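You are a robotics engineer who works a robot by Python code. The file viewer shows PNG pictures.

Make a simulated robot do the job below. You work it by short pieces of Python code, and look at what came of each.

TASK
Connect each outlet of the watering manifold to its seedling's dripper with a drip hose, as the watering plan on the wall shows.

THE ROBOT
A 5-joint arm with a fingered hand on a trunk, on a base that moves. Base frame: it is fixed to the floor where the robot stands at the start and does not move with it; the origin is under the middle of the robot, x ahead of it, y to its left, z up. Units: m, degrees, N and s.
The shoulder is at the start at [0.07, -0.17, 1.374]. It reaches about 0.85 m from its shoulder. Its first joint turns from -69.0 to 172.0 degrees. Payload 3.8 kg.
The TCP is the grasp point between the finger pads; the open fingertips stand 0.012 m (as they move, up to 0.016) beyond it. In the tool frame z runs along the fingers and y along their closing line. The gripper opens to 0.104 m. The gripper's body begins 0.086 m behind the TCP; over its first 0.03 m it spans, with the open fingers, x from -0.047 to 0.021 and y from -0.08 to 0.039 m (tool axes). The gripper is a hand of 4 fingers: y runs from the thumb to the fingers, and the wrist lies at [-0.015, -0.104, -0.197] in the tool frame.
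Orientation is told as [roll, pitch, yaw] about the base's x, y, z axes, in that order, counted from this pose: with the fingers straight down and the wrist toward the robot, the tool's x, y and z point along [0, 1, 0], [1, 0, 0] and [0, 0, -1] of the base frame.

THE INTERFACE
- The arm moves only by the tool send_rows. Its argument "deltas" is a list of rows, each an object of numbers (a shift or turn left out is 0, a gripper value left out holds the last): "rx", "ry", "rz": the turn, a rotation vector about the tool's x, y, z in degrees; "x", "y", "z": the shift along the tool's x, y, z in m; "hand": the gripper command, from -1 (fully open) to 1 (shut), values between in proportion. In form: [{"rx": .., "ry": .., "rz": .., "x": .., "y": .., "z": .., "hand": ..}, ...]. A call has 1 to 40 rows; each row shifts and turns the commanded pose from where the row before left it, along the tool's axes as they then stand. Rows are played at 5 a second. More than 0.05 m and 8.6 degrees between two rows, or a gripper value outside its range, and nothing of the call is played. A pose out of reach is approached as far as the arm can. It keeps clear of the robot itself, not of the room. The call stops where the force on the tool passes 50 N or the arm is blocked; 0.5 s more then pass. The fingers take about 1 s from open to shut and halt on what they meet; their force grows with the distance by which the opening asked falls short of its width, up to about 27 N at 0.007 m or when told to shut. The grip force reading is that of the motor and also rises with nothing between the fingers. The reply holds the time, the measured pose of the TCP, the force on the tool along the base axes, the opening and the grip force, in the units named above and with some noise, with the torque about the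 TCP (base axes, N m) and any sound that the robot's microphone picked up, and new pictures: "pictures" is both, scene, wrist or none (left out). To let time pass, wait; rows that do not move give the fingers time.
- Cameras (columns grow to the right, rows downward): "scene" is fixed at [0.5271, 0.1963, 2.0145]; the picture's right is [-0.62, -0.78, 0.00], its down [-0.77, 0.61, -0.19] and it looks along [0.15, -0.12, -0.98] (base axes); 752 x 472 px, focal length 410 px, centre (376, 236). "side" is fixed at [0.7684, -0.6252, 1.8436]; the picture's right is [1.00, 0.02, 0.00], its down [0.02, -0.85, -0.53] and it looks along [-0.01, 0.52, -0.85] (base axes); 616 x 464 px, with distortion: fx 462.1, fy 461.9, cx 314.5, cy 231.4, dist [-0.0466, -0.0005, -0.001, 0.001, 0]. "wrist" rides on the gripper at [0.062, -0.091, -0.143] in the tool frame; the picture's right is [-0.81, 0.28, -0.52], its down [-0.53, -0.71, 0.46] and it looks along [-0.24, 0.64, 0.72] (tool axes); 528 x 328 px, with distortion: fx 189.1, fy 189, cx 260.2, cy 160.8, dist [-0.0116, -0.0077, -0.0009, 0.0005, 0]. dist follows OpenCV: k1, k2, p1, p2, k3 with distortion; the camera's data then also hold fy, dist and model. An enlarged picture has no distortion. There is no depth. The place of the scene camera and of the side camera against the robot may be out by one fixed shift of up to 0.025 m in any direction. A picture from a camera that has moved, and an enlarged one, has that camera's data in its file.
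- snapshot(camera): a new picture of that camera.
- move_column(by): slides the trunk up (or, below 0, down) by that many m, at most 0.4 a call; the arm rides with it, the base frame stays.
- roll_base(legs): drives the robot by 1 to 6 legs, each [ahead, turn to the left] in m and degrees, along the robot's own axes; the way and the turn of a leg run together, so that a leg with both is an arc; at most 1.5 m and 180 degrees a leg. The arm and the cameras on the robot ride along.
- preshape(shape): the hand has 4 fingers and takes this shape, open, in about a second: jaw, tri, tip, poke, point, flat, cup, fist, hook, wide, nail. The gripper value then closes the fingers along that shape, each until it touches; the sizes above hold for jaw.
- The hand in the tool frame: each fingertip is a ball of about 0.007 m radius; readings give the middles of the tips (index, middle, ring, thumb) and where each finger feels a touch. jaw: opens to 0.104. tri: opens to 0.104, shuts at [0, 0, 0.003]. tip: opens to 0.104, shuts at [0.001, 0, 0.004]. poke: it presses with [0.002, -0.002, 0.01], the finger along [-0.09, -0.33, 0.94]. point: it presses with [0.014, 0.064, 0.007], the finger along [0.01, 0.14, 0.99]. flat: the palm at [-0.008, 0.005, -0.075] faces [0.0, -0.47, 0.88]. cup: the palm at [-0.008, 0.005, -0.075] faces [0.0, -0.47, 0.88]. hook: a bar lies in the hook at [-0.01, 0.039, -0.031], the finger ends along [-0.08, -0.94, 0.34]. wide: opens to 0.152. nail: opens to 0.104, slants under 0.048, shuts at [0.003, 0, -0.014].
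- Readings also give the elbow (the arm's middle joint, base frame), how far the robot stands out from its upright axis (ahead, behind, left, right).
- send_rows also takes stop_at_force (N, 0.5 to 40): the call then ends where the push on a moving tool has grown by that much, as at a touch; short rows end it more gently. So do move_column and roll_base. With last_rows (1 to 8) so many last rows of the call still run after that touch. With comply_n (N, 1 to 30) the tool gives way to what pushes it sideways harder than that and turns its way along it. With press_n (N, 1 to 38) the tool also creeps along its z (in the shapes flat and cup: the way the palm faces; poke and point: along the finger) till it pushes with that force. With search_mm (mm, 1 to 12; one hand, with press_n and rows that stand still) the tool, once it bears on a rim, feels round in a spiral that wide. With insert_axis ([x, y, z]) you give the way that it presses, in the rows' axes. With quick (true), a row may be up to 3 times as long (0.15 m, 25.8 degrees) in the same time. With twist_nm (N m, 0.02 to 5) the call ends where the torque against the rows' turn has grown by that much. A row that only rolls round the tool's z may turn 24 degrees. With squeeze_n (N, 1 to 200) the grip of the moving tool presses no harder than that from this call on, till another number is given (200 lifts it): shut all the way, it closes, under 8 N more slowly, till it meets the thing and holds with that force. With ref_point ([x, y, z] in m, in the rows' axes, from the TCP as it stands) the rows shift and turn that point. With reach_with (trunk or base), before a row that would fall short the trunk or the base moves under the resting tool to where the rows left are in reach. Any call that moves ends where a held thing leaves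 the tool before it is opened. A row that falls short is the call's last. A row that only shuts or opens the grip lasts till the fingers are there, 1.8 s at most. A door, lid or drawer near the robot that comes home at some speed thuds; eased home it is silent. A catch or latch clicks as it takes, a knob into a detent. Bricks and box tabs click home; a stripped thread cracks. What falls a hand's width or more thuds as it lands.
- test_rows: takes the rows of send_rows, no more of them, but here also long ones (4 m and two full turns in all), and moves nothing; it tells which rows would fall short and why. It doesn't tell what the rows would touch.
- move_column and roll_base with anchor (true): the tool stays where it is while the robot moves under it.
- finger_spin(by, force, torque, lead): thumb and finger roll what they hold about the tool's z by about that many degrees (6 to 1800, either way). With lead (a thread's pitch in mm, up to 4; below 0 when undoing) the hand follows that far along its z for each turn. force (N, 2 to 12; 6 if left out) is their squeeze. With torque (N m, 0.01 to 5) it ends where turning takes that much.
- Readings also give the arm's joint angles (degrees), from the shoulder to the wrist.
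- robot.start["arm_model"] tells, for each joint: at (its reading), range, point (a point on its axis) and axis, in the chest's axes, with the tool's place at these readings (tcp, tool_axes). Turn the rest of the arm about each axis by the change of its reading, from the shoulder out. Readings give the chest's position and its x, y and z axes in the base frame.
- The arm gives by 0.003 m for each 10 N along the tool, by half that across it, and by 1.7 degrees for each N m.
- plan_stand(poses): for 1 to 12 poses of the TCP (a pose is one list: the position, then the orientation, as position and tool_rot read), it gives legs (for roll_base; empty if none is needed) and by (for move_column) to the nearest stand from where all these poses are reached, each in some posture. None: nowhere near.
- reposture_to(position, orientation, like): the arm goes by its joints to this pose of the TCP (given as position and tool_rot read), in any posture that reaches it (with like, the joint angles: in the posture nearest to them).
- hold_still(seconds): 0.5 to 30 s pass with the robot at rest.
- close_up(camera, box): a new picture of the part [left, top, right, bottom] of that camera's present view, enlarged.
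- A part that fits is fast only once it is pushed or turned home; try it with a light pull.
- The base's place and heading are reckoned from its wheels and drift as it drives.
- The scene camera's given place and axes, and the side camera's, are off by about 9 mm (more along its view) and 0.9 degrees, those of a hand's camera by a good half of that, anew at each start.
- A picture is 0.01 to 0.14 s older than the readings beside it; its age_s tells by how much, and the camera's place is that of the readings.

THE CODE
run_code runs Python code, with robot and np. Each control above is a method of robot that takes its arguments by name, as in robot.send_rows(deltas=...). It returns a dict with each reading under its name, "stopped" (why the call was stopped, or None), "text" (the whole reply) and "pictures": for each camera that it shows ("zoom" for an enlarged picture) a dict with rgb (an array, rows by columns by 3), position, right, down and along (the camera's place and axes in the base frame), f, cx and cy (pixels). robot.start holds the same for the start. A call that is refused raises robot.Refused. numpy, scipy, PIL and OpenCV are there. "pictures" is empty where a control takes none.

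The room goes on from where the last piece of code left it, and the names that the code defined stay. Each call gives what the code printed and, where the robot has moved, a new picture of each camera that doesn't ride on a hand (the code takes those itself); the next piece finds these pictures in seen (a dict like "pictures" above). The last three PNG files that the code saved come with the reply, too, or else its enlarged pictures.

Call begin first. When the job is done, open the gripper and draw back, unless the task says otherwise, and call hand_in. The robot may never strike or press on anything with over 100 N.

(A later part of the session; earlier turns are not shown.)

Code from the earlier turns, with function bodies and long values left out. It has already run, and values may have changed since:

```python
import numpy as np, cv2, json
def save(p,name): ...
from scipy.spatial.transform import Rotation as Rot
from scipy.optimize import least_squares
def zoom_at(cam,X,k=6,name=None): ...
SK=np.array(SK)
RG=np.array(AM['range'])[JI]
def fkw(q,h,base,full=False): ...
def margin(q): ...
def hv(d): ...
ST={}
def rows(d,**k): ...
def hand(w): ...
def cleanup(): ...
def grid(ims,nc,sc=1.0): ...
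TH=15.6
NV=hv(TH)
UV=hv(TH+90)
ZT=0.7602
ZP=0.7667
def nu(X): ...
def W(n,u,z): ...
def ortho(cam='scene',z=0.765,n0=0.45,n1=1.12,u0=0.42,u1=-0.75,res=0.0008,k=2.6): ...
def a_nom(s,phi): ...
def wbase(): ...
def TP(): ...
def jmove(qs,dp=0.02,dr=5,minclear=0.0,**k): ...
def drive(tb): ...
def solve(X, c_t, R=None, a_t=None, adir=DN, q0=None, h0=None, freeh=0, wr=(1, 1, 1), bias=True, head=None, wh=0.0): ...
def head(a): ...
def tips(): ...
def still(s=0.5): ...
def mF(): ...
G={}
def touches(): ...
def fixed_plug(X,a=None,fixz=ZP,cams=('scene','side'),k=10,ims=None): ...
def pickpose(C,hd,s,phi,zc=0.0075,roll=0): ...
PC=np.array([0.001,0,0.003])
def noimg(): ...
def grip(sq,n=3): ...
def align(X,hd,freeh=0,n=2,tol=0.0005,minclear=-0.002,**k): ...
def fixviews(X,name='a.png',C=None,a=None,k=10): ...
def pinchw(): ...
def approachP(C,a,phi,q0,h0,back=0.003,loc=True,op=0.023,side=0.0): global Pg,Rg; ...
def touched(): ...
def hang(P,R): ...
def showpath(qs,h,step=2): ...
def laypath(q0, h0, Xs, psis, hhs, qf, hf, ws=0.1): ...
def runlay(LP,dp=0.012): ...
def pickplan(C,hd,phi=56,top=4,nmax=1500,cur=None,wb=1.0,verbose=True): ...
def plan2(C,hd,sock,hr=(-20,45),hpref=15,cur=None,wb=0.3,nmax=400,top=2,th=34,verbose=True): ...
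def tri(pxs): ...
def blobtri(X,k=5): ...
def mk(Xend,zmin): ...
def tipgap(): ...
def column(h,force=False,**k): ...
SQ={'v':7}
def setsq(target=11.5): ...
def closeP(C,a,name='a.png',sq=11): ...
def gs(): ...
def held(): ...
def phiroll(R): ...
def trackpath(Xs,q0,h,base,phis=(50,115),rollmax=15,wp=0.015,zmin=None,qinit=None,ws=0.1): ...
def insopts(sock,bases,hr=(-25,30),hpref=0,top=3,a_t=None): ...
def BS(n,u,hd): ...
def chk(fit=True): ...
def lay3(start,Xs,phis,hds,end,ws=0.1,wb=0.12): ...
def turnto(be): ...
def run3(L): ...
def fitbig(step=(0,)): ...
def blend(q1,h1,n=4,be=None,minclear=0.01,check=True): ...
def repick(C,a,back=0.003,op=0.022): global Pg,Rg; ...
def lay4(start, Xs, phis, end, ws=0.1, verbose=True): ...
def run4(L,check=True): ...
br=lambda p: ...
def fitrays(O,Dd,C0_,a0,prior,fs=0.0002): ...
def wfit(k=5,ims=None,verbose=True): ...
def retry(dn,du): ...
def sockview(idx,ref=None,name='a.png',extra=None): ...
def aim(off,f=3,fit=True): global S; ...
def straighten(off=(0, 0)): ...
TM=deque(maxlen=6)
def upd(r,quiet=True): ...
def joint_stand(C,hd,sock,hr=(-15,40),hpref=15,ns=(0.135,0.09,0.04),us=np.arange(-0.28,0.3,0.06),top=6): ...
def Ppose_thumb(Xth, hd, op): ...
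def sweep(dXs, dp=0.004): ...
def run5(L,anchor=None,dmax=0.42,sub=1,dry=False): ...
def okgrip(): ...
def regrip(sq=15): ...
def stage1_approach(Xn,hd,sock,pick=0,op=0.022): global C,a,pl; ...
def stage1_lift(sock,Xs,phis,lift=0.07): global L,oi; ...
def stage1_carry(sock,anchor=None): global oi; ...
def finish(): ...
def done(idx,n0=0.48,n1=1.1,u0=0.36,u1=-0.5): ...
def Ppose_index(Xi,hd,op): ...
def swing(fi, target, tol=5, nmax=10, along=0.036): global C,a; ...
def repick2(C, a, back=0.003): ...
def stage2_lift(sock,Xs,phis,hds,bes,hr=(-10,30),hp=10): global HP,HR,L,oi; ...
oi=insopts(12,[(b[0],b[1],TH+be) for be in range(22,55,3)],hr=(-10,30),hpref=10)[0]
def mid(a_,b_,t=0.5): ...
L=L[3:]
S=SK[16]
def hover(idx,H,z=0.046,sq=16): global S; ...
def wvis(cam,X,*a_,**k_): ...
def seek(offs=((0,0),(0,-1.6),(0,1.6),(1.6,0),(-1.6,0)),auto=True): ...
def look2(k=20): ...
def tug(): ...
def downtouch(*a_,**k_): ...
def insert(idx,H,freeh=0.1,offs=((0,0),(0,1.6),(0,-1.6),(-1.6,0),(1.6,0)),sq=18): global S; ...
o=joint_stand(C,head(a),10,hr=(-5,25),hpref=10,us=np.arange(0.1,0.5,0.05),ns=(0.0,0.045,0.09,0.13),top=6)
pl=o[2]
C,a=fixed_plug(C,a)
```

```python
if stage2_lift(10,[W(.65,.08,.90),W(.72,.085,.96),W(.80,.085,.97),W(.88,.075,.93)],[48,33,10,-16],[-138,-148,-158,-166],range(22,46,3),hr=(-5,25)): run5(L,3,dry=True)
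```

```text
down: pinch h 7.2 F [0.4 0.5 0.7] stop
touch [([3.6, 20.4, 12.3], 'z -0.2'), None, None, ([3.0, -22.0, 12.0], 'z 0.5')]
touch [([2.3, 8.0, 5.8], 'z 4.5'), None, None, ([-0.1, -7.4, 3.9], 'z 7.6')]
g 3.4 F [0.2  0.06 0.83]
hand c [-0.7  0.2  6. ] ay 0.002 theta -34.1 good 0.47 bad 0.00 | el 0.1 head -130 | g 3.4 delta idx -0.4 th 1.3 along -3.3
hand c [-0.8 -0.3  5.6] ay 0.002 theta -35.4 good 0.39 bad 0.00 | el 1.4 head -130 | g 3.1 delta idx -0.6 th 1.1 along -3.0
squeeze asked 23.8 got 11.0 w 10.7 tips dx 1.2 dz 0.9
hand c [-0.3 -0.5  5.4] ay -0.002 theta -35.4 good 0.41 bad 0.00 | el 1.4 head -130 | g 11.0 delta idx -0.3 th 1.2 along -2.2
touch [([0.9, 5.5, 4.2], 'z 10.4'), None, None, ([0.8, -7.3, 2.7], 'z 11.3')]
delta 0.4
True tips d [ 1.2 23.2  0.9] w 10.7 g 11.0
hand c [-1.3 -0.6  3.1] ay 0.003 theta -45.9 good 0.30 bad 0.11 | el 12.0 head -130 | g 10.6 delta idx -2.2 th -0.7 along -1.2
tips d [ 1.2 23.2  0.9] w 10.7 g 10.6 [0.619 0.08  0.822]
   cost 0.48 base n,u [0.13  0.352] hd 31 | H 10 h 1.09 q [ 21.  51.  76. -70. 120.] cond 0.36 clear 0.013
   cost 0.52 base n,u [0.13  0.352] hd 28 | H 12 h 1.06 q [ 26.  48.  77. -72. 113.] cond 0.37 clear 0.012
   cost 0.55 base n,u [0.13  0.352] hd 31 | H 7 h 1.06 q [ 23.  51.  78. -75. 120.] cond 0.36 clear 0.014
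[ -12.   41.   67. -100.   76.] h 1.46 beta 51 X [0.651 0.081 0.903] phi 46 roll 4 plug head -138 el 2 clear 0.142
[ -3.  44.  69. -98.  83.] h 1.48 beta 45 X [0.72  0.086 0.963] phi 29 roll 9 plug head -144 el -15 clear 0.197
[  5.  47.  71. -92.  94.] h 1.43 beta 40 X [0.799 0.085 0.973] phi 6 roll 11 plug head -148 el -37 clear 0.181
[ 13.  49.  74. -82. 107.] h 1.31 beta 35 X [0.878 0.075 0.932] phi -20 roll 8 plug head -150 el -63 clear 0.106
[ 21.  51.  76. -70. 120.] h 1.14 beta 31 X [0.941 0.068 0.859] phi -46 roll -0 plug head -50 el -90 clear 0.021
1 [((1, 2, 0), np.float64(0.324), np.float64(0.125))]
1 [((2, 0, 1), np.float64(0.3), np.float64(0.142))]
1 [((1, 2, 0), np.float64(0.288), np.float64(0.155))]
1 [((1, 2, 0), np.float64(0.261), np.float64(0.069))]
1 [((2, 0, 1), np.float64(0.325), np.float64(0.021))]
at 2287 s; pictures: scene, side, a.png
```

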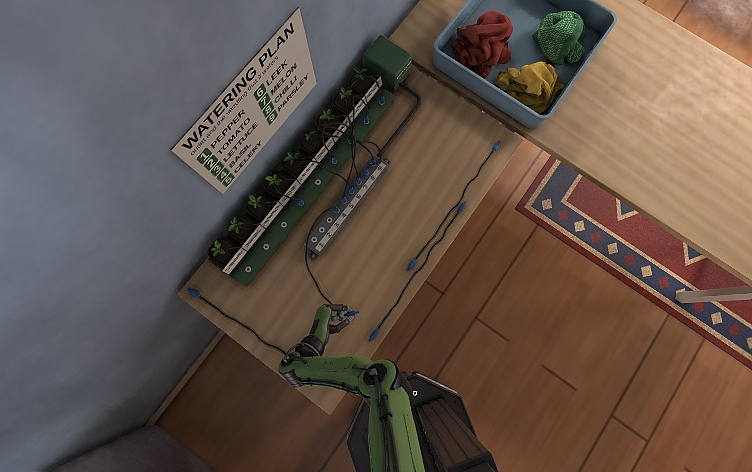

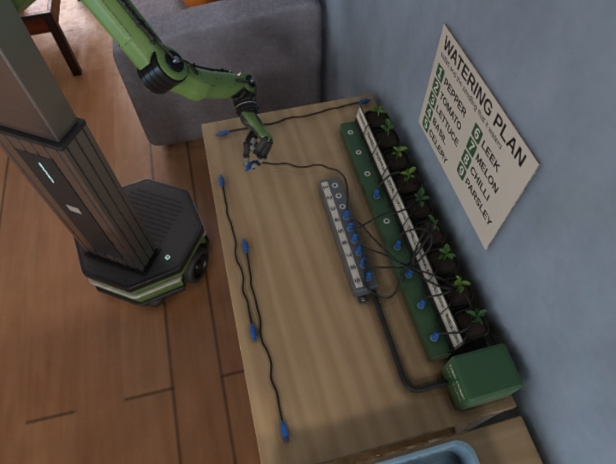

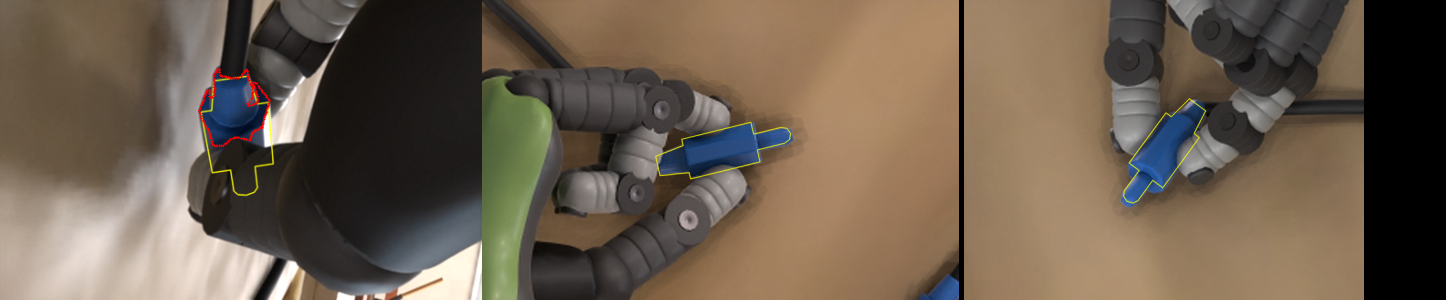

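```python
G['a']=a_nom(-1,54.6); G['c']=np.array([-0.3,-0.5,5.4])*1e-3
L=[L[0],L[1],L[2],mid(L[2],L[3]),L[3],L[4]]
stage1_carry(10,anchor=3); print(mF())
```

```text
tips d [-0.1 23.1  0.7] w 10.3 g 11.1 [0.651 0.081 0.901]
tips d [-0.1 23.1  0.7] w 10.3 g 10.5 [0.721 0.085 0.96 ]
tips d [-0.1 23.1  0.7] w 10.2 g 11.0 [0.799 0.086 0.97 ]
tips d [ 0.  22.1 -0.4] w 10.3 g 11.3 [0.843 0.081 0.946]
hand c [ 0.7 -0.9  4.2] ay 0.021 theta -36.5 good 0.58 bad 0.10 | el -58.9 head -143 | g 11.3 delta idx 0.7 th 0.5 along -0.3
tips d [ 0.  22.1 -0.4] w 10.4 g 11.1 [0.881 0.074 0.932]
hand c [ 0.7 -0.9  4.5] ay 0.008 theta -36.2 good 0.52 bad 0.00 | el -71.6 head -140 | g 11.1 delta idx 0.9 th 0.7 along -0.6
   cost 0.51 base n,u [0.13  0.351] hd 31 | H 10 h 1.12 q [ 27.  47.  67. -73. 110.] cond 0.33 clear 0.018
   cost 0.52 base n,u [0.13  0.351] hd 28 | H 11 h 1.03 q [ 37.  46.  73. -83. 100.] cond 0.35 clear 0.013
tips d [ 0.  22.1 -0.4] w 10.4 g 11.3 [0.945 0.069 0.854]
hand c [ 0.4 -0.6  5.4] ay -0.008 theta -36.2 good 0.39 bad 0.00 | el -89.1 head 124 | g 11.0 delta idx 1.2 th 1.0 along -1.4
loc 1 of 1 shift [ 0.001  -0.0013 -0.1071] rms 0.0 pose fix [ 0.0004 -0.0005  0.    ] [0.0001 0.     0.    ] OD [-0.0019  0.002   2.2516]
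hand c [ 0.4 -0.7  5.4] ay -0.012 theta -36.1 good 0.42 bad 0.00 | el -89.0 head 113 | g 11.0 delta idx 1.2 th 1.0 along -1.4
[0.19 0.41 0.5 ]
at 2315 s; pictures: scene, side, a.png
```

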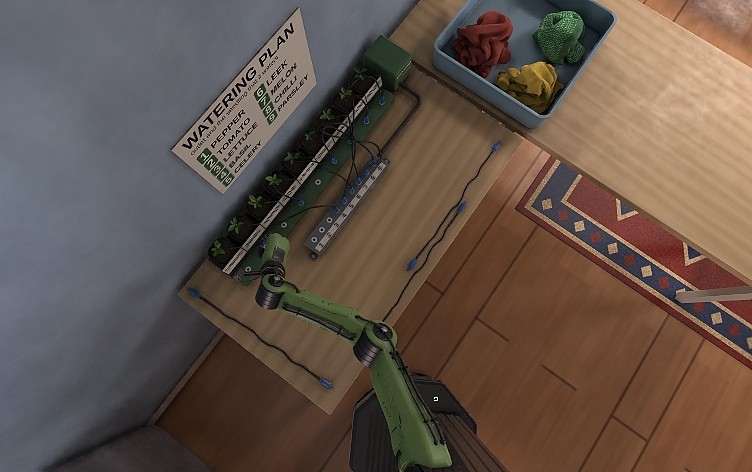

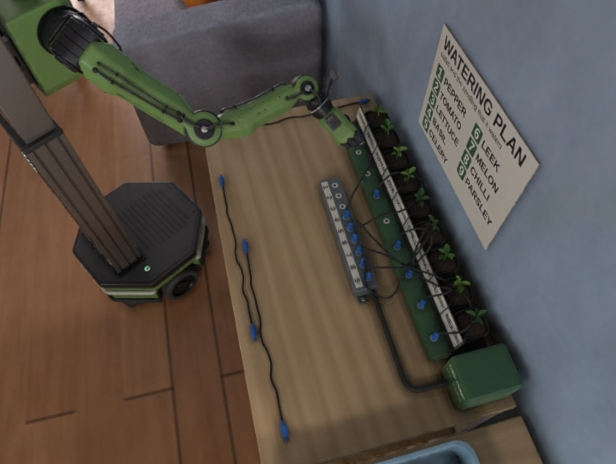

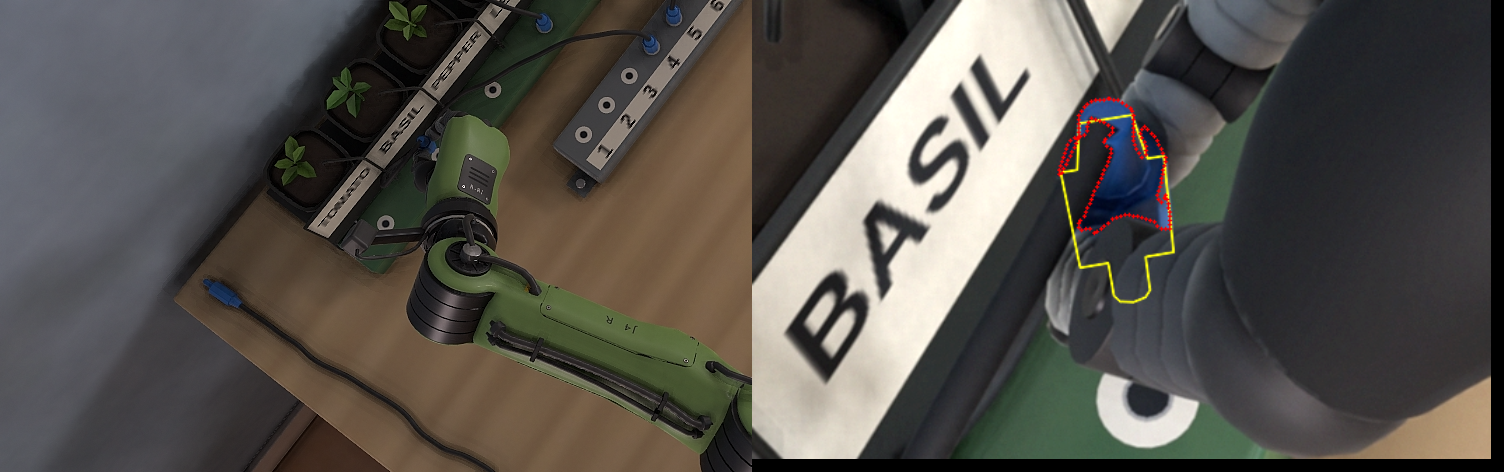

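```python
p=robot.snapshot(camera='wrist')['pictures']['wrist']
save(grid([np.clip(zoom_at('scene',SK[10]+[0,0,0.03],6)['rgb']*1.5,0,255).astype(np.uint8),np.clip(zoom_at('side',SK[10]+[0,0,0.03],6)['rgb']*1.5,0,255).astype(np.uint8)],2),'a.png')
save(np.clip(cv2.resize(p['rgb'],None,fx=2.4,fy=2.4,interpolation=cv2.INTER_CUBIC)*1.4,0,255).astype(np.uint8),'b.png'); cleanup()
```

```text
at 2315 s; pictures: a.png, b.png
```

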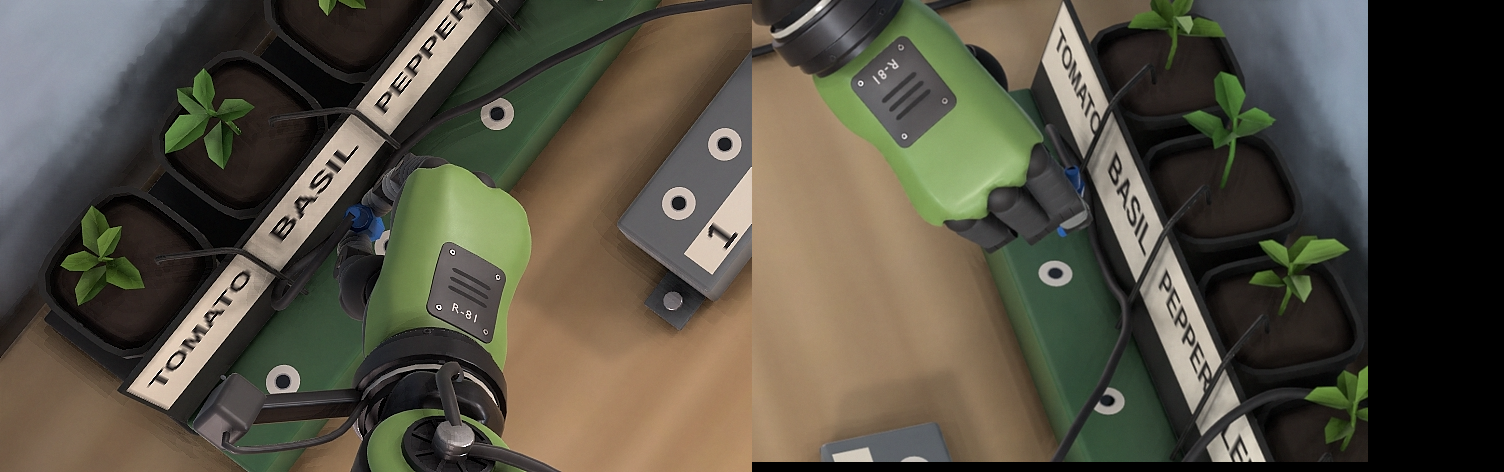

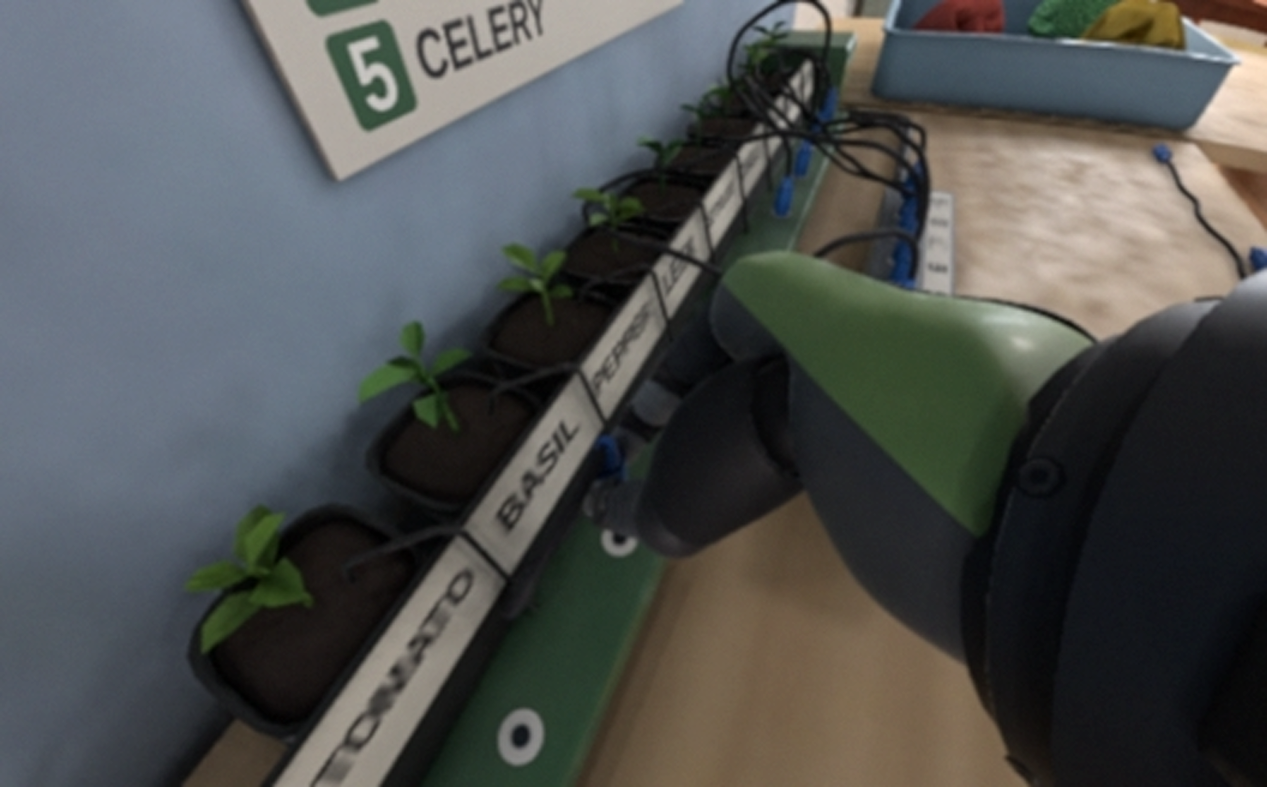

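```python
ok=insert(10,oi['hd2']); print(ok); look2(12)
```

```text
hand c [ 0.4 -0.7  5.4] ay -0.010 theta -36.2 good 0.42 bad 0.00 | el -89.0 head 121 | g 11.0 delta idx 1.2 th 0.9 along -1.4
tip err [-2.  -0.5 -0.5] tilt 0.3 H 11 q [ 25.2  47.1  68.5 -71.4 109.7] h 1.1699 F [-0.08  0.11 -0.33]
hand c [ 0.4 -0.8  5.7] ay 0.006 theta -35.9 good 0.41 bad 0.01 | el -89.0 head -43 | g 8.8 delta idx 1.3 th 2.0 along -2.0
hand c [ 0.4 -0.7  5.9] ay 0.005 theta -35.7 good 0.40 bad 0.01 | el -88.9 head -33 | g 7.8 delta idx 1.4 th 2.1 along -2.2
hand c [ 0.4 -0.7  5.8] ay 0.009 theta -35.7 good 0.39 bad 0.01 | el -88.7 head -41 | g 7.8 delta idx 1.4 th 2.1 along -2.1
vtip lat [-0.1  0.3] depth -25.0 (rings)
vtip lat [-0.1  0.4] depth -3.8 (rings)
push stop  Fz 0.9 depth 3.3 lat [ 0.1 -1.3] F nu [0.1 0.3 1.4] w 7.9 g 7.8 
hand c [ 0.7 -0.1  6.1] ay 0.011 theta -34.0 good 0.45 bad 0.00 | el -88.3 head 2 | g 7.8 delta idx 0.2 th 2.3 along -2.3
vtip lat [ 0.9 -1.1] depth 3.6 (rings)
push free  Fz 1.9 depth 5.6 lat [ 1.5 -1.1] F nu [ 0.2 -0.1  2.2] w 9.6 g 17.6 
hand c [ 1.2 -0.1  6.1] ay 0.001 theta -34.3 good 0.45 bad 0.00 | el -88.6 head 24 | g 17.6 delta idx -0.4 th 1.9 along -2.4
vtip lat [ 1.1 -1.1] depth 6.4 (rings)
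tips d [ 2.4 22.1  0.7] w 9.6 g 17.6
push free  Fz 9.6 depth 9.4 lat [ 1.5 -0.6] F nu [-1.1 -0.4  9.8] w 9.2 g 17.0 
hand c [ 1.6 -0.5  4.9] ay -0.011 theta -37.1 good 0.41 bad 0.00 | el -88.6 head 150 | g 17.0 delta idx -0.1 th 1.7 along -1.1
vtip lat [ 0.1 -0.4] depth 8.5 (rings)
push stop snap Fz 5.2 depth 12.0 lat [ 1.1 -0.5] F nu [-2.4 -0.4  5.3] w 9.5 g 17.0 
hand c [ 1.3 -0.7  4.4] ay -0.000 theta -38.2 good 0.41 bad 0.00 | el -88.1 head -174 | g 17.0 delta idx -0.6 th 1.1 along -0.9
vtip lat [ 0.  -0.3] depth 12.2 (rings)
touch [([2.4, 6.2, 4.8], 'z 48.4'), None, None, ([2.2, -7.0, 3.6], 'z 49.3')]
snapped True tips d [ 1.8 22.2  0.6] w 9.5 g 17.0
True
at 2329 s; pictures: scene, side, a.png
```

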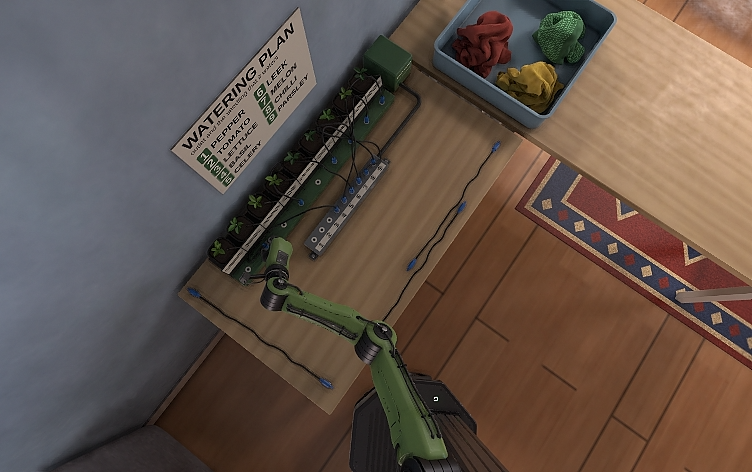

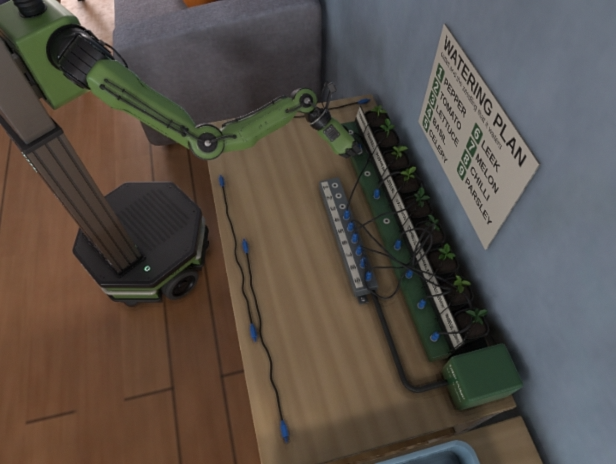

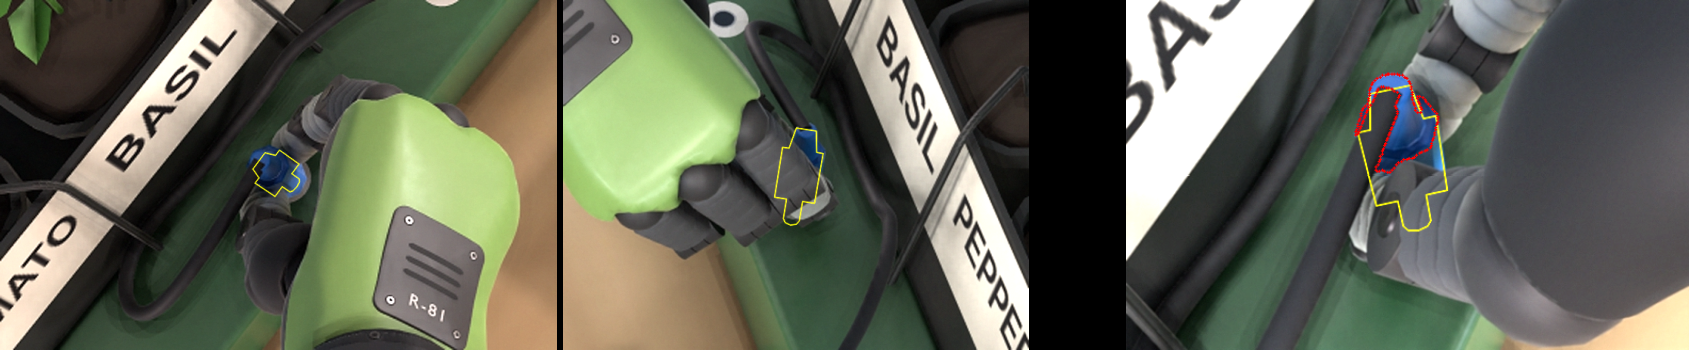

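```python
done(10,n0=0.75,n1=1.1,u0=0.36,u1=-0.3)
save(grid([np.clip(zoom_at('scene',SK[10]+[0,0,0.01],6)['rgb']*1.6,0,255).astype(np.uint8),np.clip(zoom_at('side',SK[10]+[0,0,0.01],6)['rgb']*1.6,0,255).astype(np.uint8)],2),'b.png'); cleanup()
```

```text
tug Fz -3.2 after 2 steps
back F [ 0.2 -0.1 -0.1]
lifted to [0.917 0.063 0.986] F [-0.  -0.2  0.2] None
at 2359 s; pictures: scene, side, a.png, b.png
```

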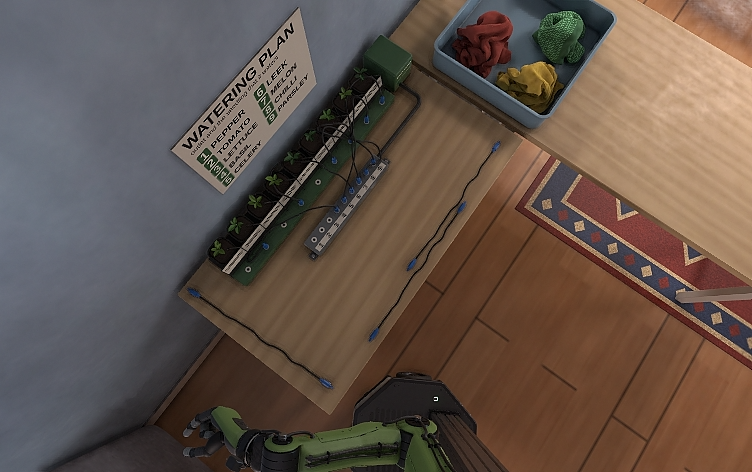

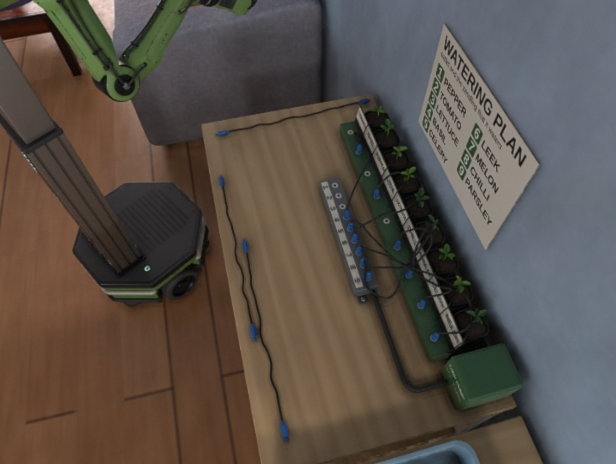

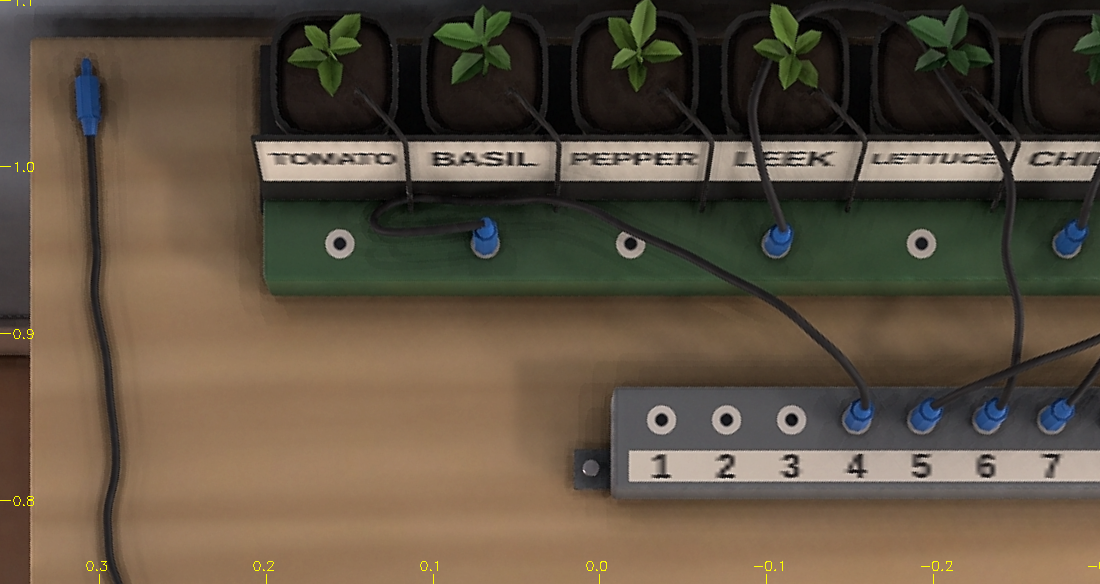

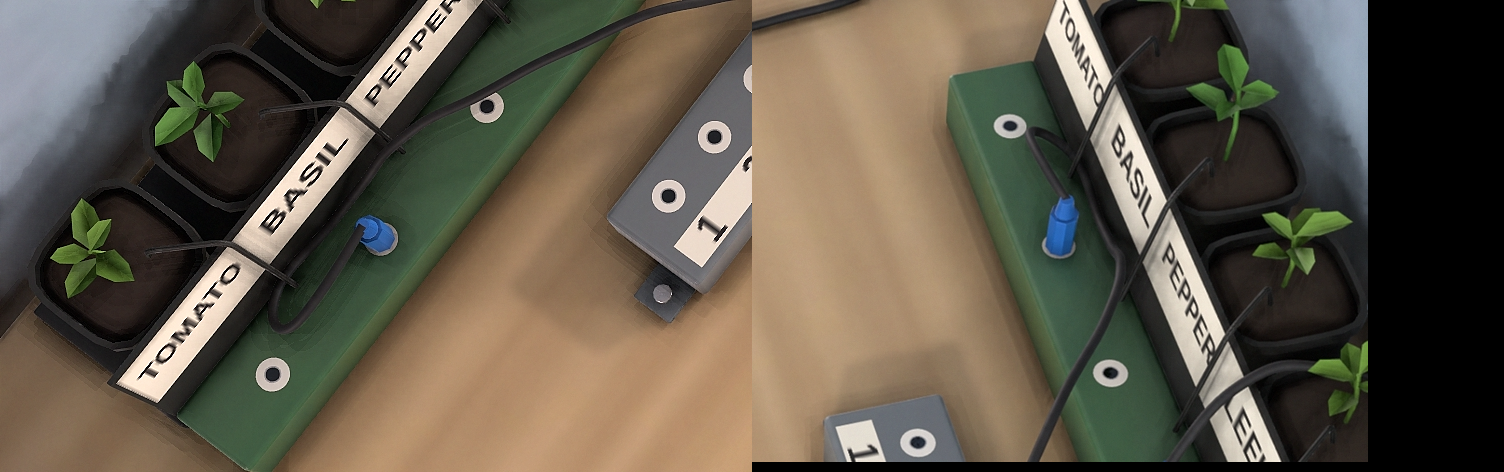

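```python
CH,aH=fixed_plug(W(0.558,-0.152,ZP),hv(TH+90))
op=0.03; Cq,aq=Ppose_thumb(CH-NV*0.0155,-90,op)
# a stand that also reaches the end of the drag
o=pickplan(Cq,TH-90,top=40,wb=0.3,nmax=3000,verbose=False); best=[]
for r in o:
    Pg_,Rg_=pickpose(W(0.63,0.11,ZP+0.02),TH-90,-1,56)
    best.append(r)
for r in o[:6]: print(nu([*r['base'][:2],0])[:2].round(3),round(r['base'][2]-TH),r['q'].round(),round(r['h'],2),round(r['cost'],2))
noimg()
```

```text
plug [ 0.5576 -0.1523  0.7668] head 90.0 el 0.0 good 0.93 bad 0.00 ['scene', 'side']
[-0.04   0.486] 13 [  9.  57.  63. -42.   0.] 1.12 0.54
[-0.177  0.375] 30 [ 15.  61.  52. -48.   3.] 1.08 0.55
[-0.077  0.49 ] 16 [ 17.  56.  52. -38.  -6.] 1.11 0.55
[-0.182  0.376] 31 [ 17.  61.  50. -47.   2.] 1.08 0.55
[-0.037  0.458] 13 [  5.  59.  72. -49.   4.] 1.11 0.55
[-0.16   0.404] 27 [ 16.  60.  51. -45.   1.] 1.09 0.55
(X, c_t, R=None, a_t=None, adir=array([ 0.,  0., -1.]), q0=None, h0=None, freeh=0, wr=(1, 1, 1), bias=True, head=None, wh=0.0)
at 2359 s; pictures: z.png
```

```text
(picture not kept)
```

```python
def ikb(P,R,base,q0,h0):
    def f(x):
        P1,R1=fkw(x[:5],x[5]/100,base); return np.r_[(P1-P)/0.0005,np.degrees(Rot.from_matrix(R1@R.T).as_rotvec()),(x[:5]-q0)*0.002]
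    s=least_squares(f,np.clip(np.r_[q0,h0*100],np.r_[RG[:,0]+1.1,95.1],np.r_[RG[:,1]-1.1,147.9]),bounds=(np.r_[RG[:,0]+1,95],np.r_[RG[:,1]-1,148]),max_nfev=40)
    return s.x[:5],s.x[5]/100,np.linalg.norm(s.fun[:6])
Pe,Re=pickpose(W(0.635,0.10,ZP),TH-92,-1,56)
o=pickplan(Cq,TH-90,top=250,wb=0.5,nmax=4000,verbose=False); res_=[]
for r in o:
    q2,h2,e=ikb(Pe,Re,r['base'],r['q'],r['h'])
    if e<1 and margin(q2)>8: res_.append((r['cost']+abs(h2-r['h'])*2+np.abs(q2-r['q']).sum()/300,r,q2,h2))
res_.sort(key=lambda x:x[0])
for c,r,q2,h2 in res_[:6]: print(round(c,2),nu([*r['base'][:2],0])[:2].round(3),round(r['base'][2]-TH),r['q'].round(),round(r['h'],2),'->',q2.round(),round(h2,2))
noimg()
```

```text
1.26 [-0.051  0.116] 79 [-49.  46.  64. -64.  80.] 1.32 -> [-15.  51.  64. -89.  55.] 1.26
1.27 [-0.061  0.107] 81 [-46.  45.  58. -62.  79.] 1.33 -> [-13.  51.  59. -87.  55.] 1.27
1.27 [-0.083  0.17 ] 75 [-47.  49.  54. -55.  77.] 1.31 -> [-14.  53.  60. -82.  52.] 1.25
1.28 [-0.082  0.173] 74 [-47.  50.  57. -56.  77.] 1.3 -> [-14.  54.  63. -84.  51.] 1.24
1.29 [-0.065  0.162] 73 [-50.  50.  63. -61.  79.] 1.3 -> [-15.  53.  68. -89.  52.] 1.24
1.29 [-0.091  0.237] 67 [-49.  54.  55. -49.  76.] 1.28 -> [-15.  56.  65. -81.  49.] 1.23
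at 2359 s; pictures: z.png
```

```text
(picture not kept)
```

```python
_,pl,qe,he=res_[0]
drive(pl['base']); TM.clear()
approachP(Cq,aq,56,pl['q'],pl['h'],back=0,op=op)
P,R=TP(); print('thumb',nu(P+R@tips()[1]).round(4))
fixviews(CH,'a.png',CH,aH); cleanup()
```

```text
legs [[0.0, 21.192], [-0.295, 0.0], [0.0, 26.78]]
pick q [-49.  46.  64. -65.  80.] h 1.320 rot err (tool) [ 0.  0. -0.] clear (np.float64(0.00627050626620663), (np.int64(0), np.int64(0)))
look [-45.  67.  66. -67.  85.] 5
low path 0.14959200216137336 0.9044749370440308
loc 6 of 6 shift [-0.0007  0.0047  0.4458] rms 0.32 pose fix [-0.0002  0.0018  0.4693] [-0.0471  0.0079 -0.0003] OD [-0.0018  0.0073  2.6974]
over: err [ 0.1 -0.4 14.9] rot [ 0.1 -0.3 -0. ] F [0.3 0.3 0.1]
thumb [ 0.5417 -0.1532  0.7838]
at 2383 s; pictures: scene, side, a.png
```

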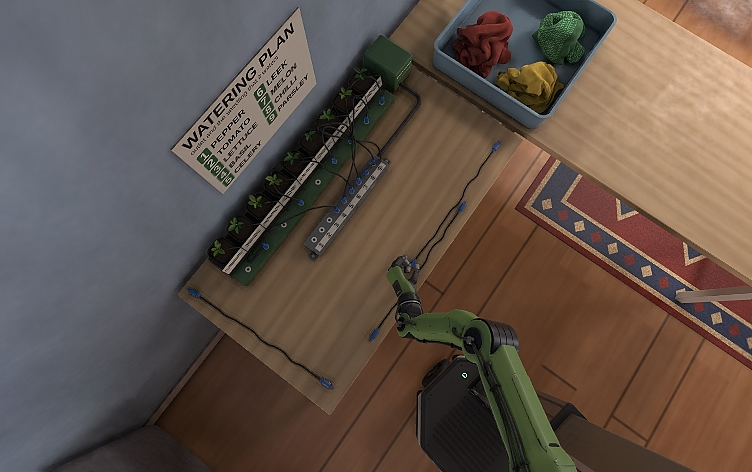

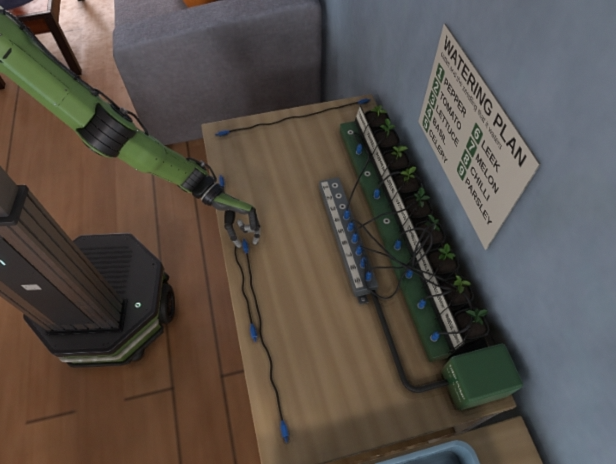

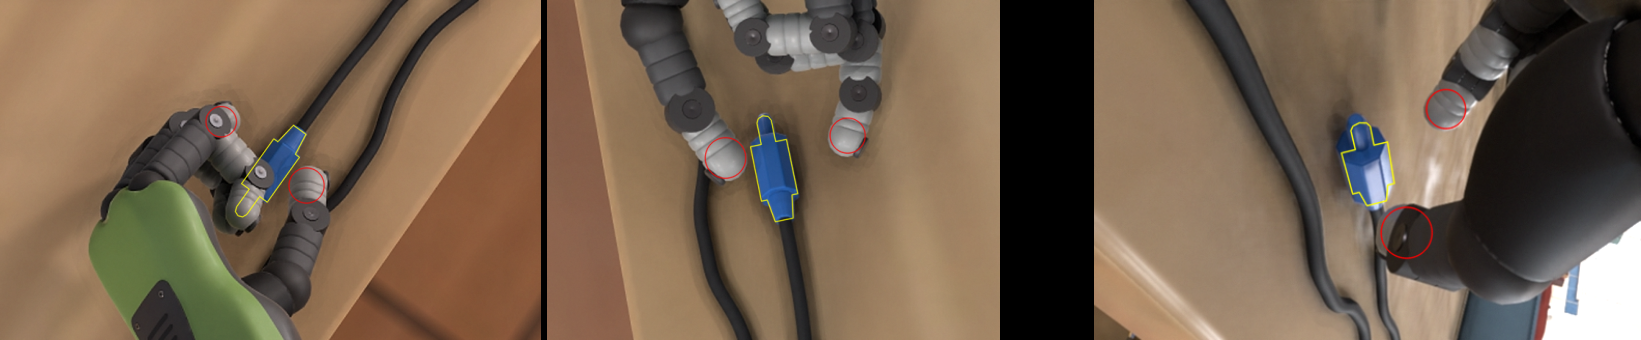

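```python
upd(robot.move_column(by=float(ZT+0.0122-pinchw()[2]),stop_at_force=2.5)); still()
sweep([NV*0.008]); upd(robot.move_column(by=float(ZT+0.009-pinchw()[2]),stop_at_force=2.5)); still(); sweep([NV*0.014])
CH,aH=fixed_plug(CH+NV*0.02,aH)
d=(CH-pinchw())*[1,1,0]; print(nu(d)); sweep([d])
if downtouch():
    SQ['v']=7; rows([{'hand':hand(0.016)},{'hand':1.0},{},{}],squeeze_n=7); touches()
    upd(robot.move_column(by=0.005)); still(); setsq(8); print(gs())
fixviews(pinchw(),'a.png'); cleanup()
```

```text
attitude err [-0.2 -0.1  0. ] low point 6.1
attitude err [-0.2 -0.1  0.1] low point 0.9
plug [ 0.5773 -0.1545  0.7667] head 78.3 el 0.2 good 0.85 bad 0.00 ['scene', 'side']
[-0.0097 -0.0023 -0.    ]
attitude err [ 0.2  0.1 -0. ] low point 2.5
down: pinch h 6.5 F [0.6 0.8 1.2] stop
touch [None, None, None, ([3.5, -25.3, 13.3], 'z -1.5')]
touch [([1.6, 7.0, 2.6], 'z 6.7'), None, None, ([-0.4, -7.7, 2.5], 'z 8.3')]
squeeze asked 8.3 got 8.2 w 10.6 tips dx 0.9 dz 1.2
tips d [ 0.9 23.7  1.2] w 10.6 g 8.2
at 2398 s; pictures: scene, side, a.png
```

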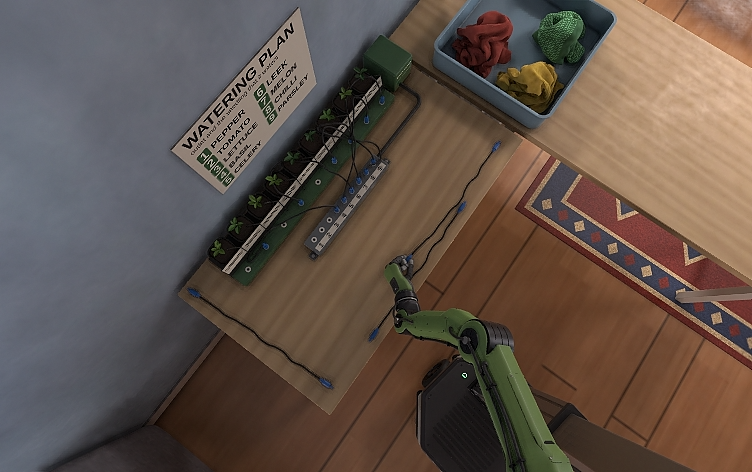

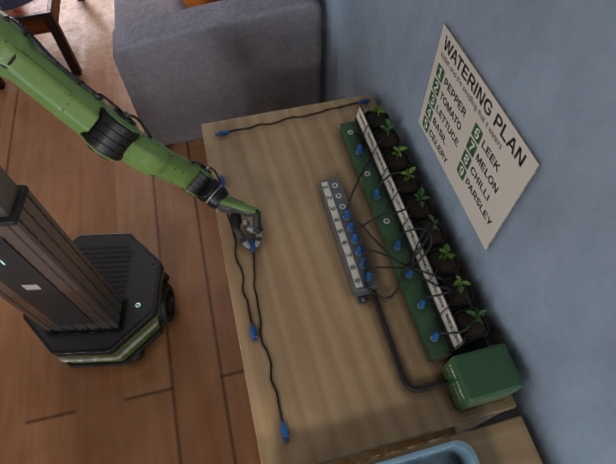

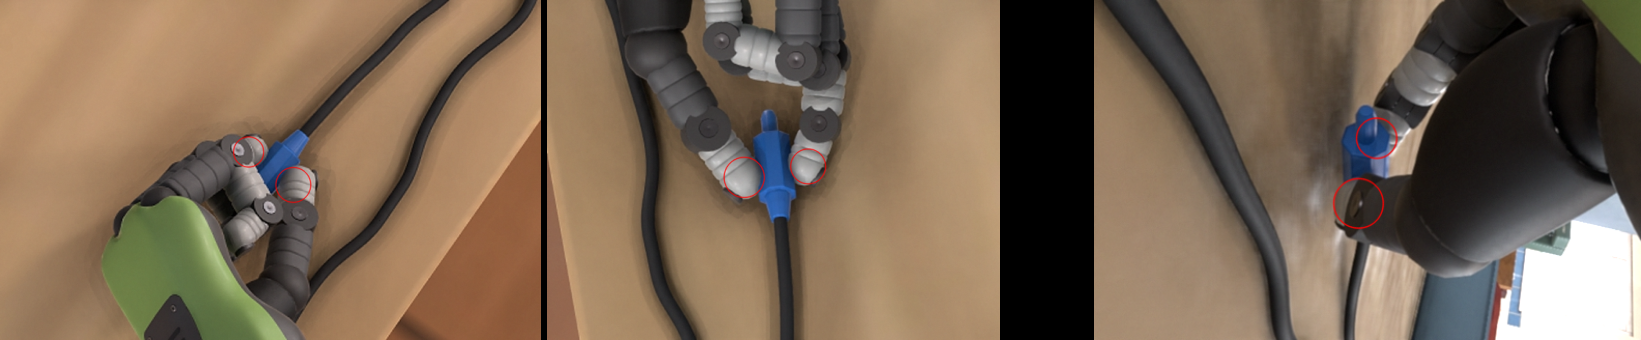

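```python
column(ST['h']+0.02); R0=TP()[1]
def dragto(pts,R0,z):
    for n_,u_ in pts:
        X=W(n_,u_,z); q,h,P,R=solve(X,PC,R=R0,freeh=0.1)
        err=np.degrees(Rot.from_matrix(R0.T@R).as_rotvec())
        dh=h-ST['h']
        if dh>0: column(h)
        jmove([q],dp=0.012,dr=4,minclear=0.006)
        if dh<0: column(h)
        print(nu(pinchw()).round(3),err.round(1),gs())
dragto([(0.63,-0.145),(0.68,-0.12),(0.70,-0.06),(0.70,0.0),(0.68,0.05),(0.645,0.095),(0.60,0.125)],R0,ZT+0.032)
still(); save(ortho(n0=0.48,n1=0.9,u0=0.36,u1=-0.6,res=0.0006,k=3.5),'a.png'); cleanup()
```

```text
[ 0.63  -0.147  0.792] [-0. -0.  0.] tips d [ 1.2 24.6  1.2] w 10.2 g 8.9
[ 0.68  -0.118  0.792] [ 0.  0. -0.] tips d [ 1.3 23.2  2. ] w 8.7 g 8.1
[ 0.699 -0.062  0.793] [ 0.  0. -0.] tips d [ 1.3 23.2  2. ] w 8.7 g 7.8
[0.7   0.001 0.793] [ 0.  0. -0.] tips d [ 1.8 25.3  1.6] w 10.5 g 8.6
[0.679 0.05  0.794] [ 0.  0. -0.] tips d [ 1.8 25.3  1.6] w 10.6 g 7.6
[0.644 0.095 0.793] [ 0.  0. -0.] tips d [ 1.1 24.3  1.5] w 9.6 g 7.9
[0.601 0.125 0.791] [ 0.  0. -0.] tips d [ 1.1 24.3  1.5] w 9.6 g 8.3
at 2419 s; pictures: scene, side, a.png
```

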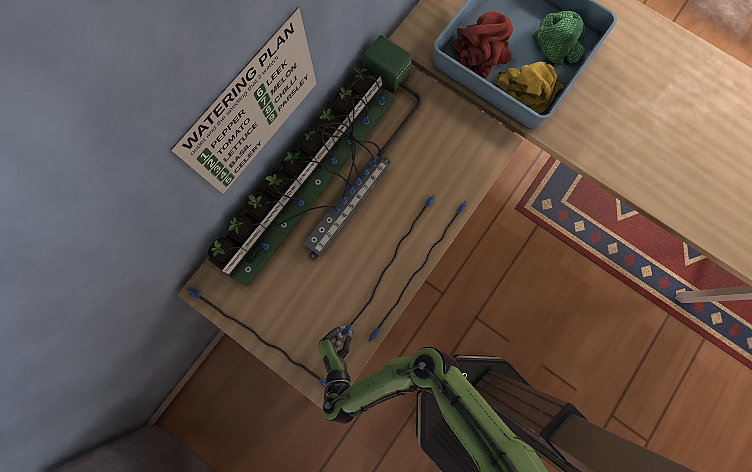

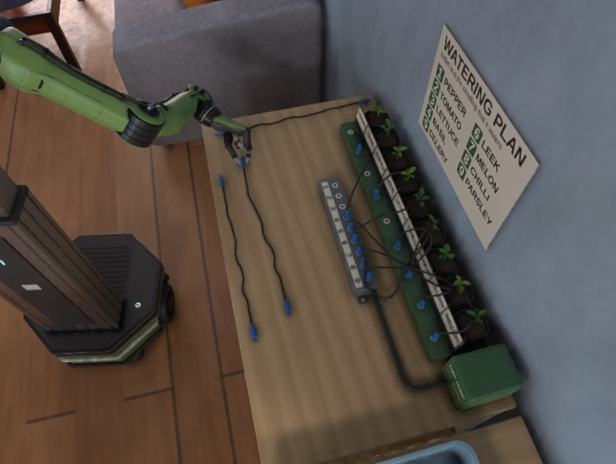

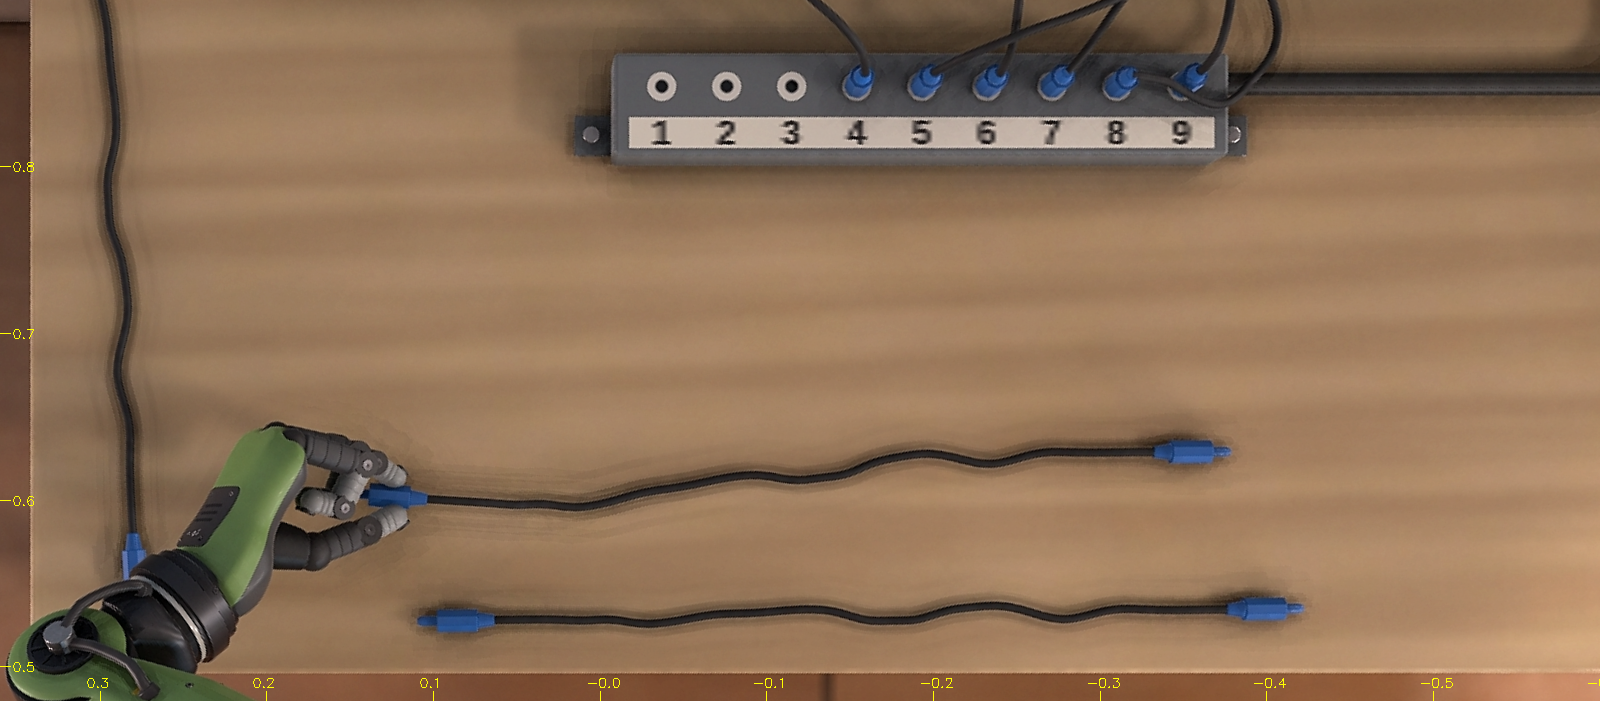

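```python
def setdown(op=0.03):
    upd(robot.move_column(by=float(ZT+0.0085-pinchw()[2]),stop_at_force=2.5)); still(); print('h %.1f'%((pinchw()[2]-ZT)*1000),mF())
    rows([{'hand':hand(op)},{},{}],squeeze_n=200); still(); column(min(1.48,ST['h']+0.1))
setdown()
stage1_approach((0.629,-0.354),-90,2)
```

```text
h 9.3 [ 0.42  0.06 -0.26]
plug [ 0.6293 -0.3556  0.7668] head -89.4 el -0.3 good 0.81 bad 0.00 ['scene', 'side']
cost 2.65 base n,u [ 0.008 -0.054] hd 67 h 1.28 q [-50.  55.  75. -69.  76.] | H -17 h 1.20 q [ 26.  55.  33. -85. 149.] cond 0.23 0.34 clear 0.006 0.004
cost 2.66 base n,u [ 0.004 -0.049] hd 68 h 1.29 q [-50.  54.  72. -66.  77.] | H -17 h 1.21 q [ 27.  56.  28. -81. 149.] cond 0.24 0.32 clear 0.006 0.004
cost 2.68 base n,u [ 0.011 -0.022] hd 63 h 1.27 q [-52.  58.  77. -68.  76.] | H -18 h 1.19 q [ 25.  55.  40. -89. 147.] cond 0.21 0.35 clear 0.006 0.005
cost 2.68 base n,u [ 0.04  -0.117] hd 72 h 1.29 q [-51.  52.  83. -79.  78.] | H -18 h 1.25 q [ 24.  51.  31. -86. 157.] cond 0.26 0.27 clear 0.006 0.005
legs [[0.0, 29.668], [-0.184, 0.0], [0.0, -41.384]]
pick q [-49.  55.  75. -70.  76.] h 1.283 rot err (tool) [-0. -0.  0.] clear (np.float64(0.006289396520156152), (np.int64(0), np.int64(0)))
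look [-25.  61.  70. -36.  72.] 6
low path 0.178079329814033 0.9369186948461903
loc 6 of 6 shift [ 0.0001  0.0017 -0.3275] rms 0.27 pose fix [0.0001 0.0007 0.6978] [0.0147 0.0543 0.0009] OD [-0.0014  0.0092  2.3699]
over: err [-0.2 -0.2 18.2] rot [ 0.  -0.  -0.2] F [ 0.1 -0.1 -0.1]
plug [ 0.6293 -0.3555  0.7667] head -90.1 el -0.2 good 0.76 bad 0.00 ['scene', 'side']
at 2459 s; pictures: scene, side, a.png
```

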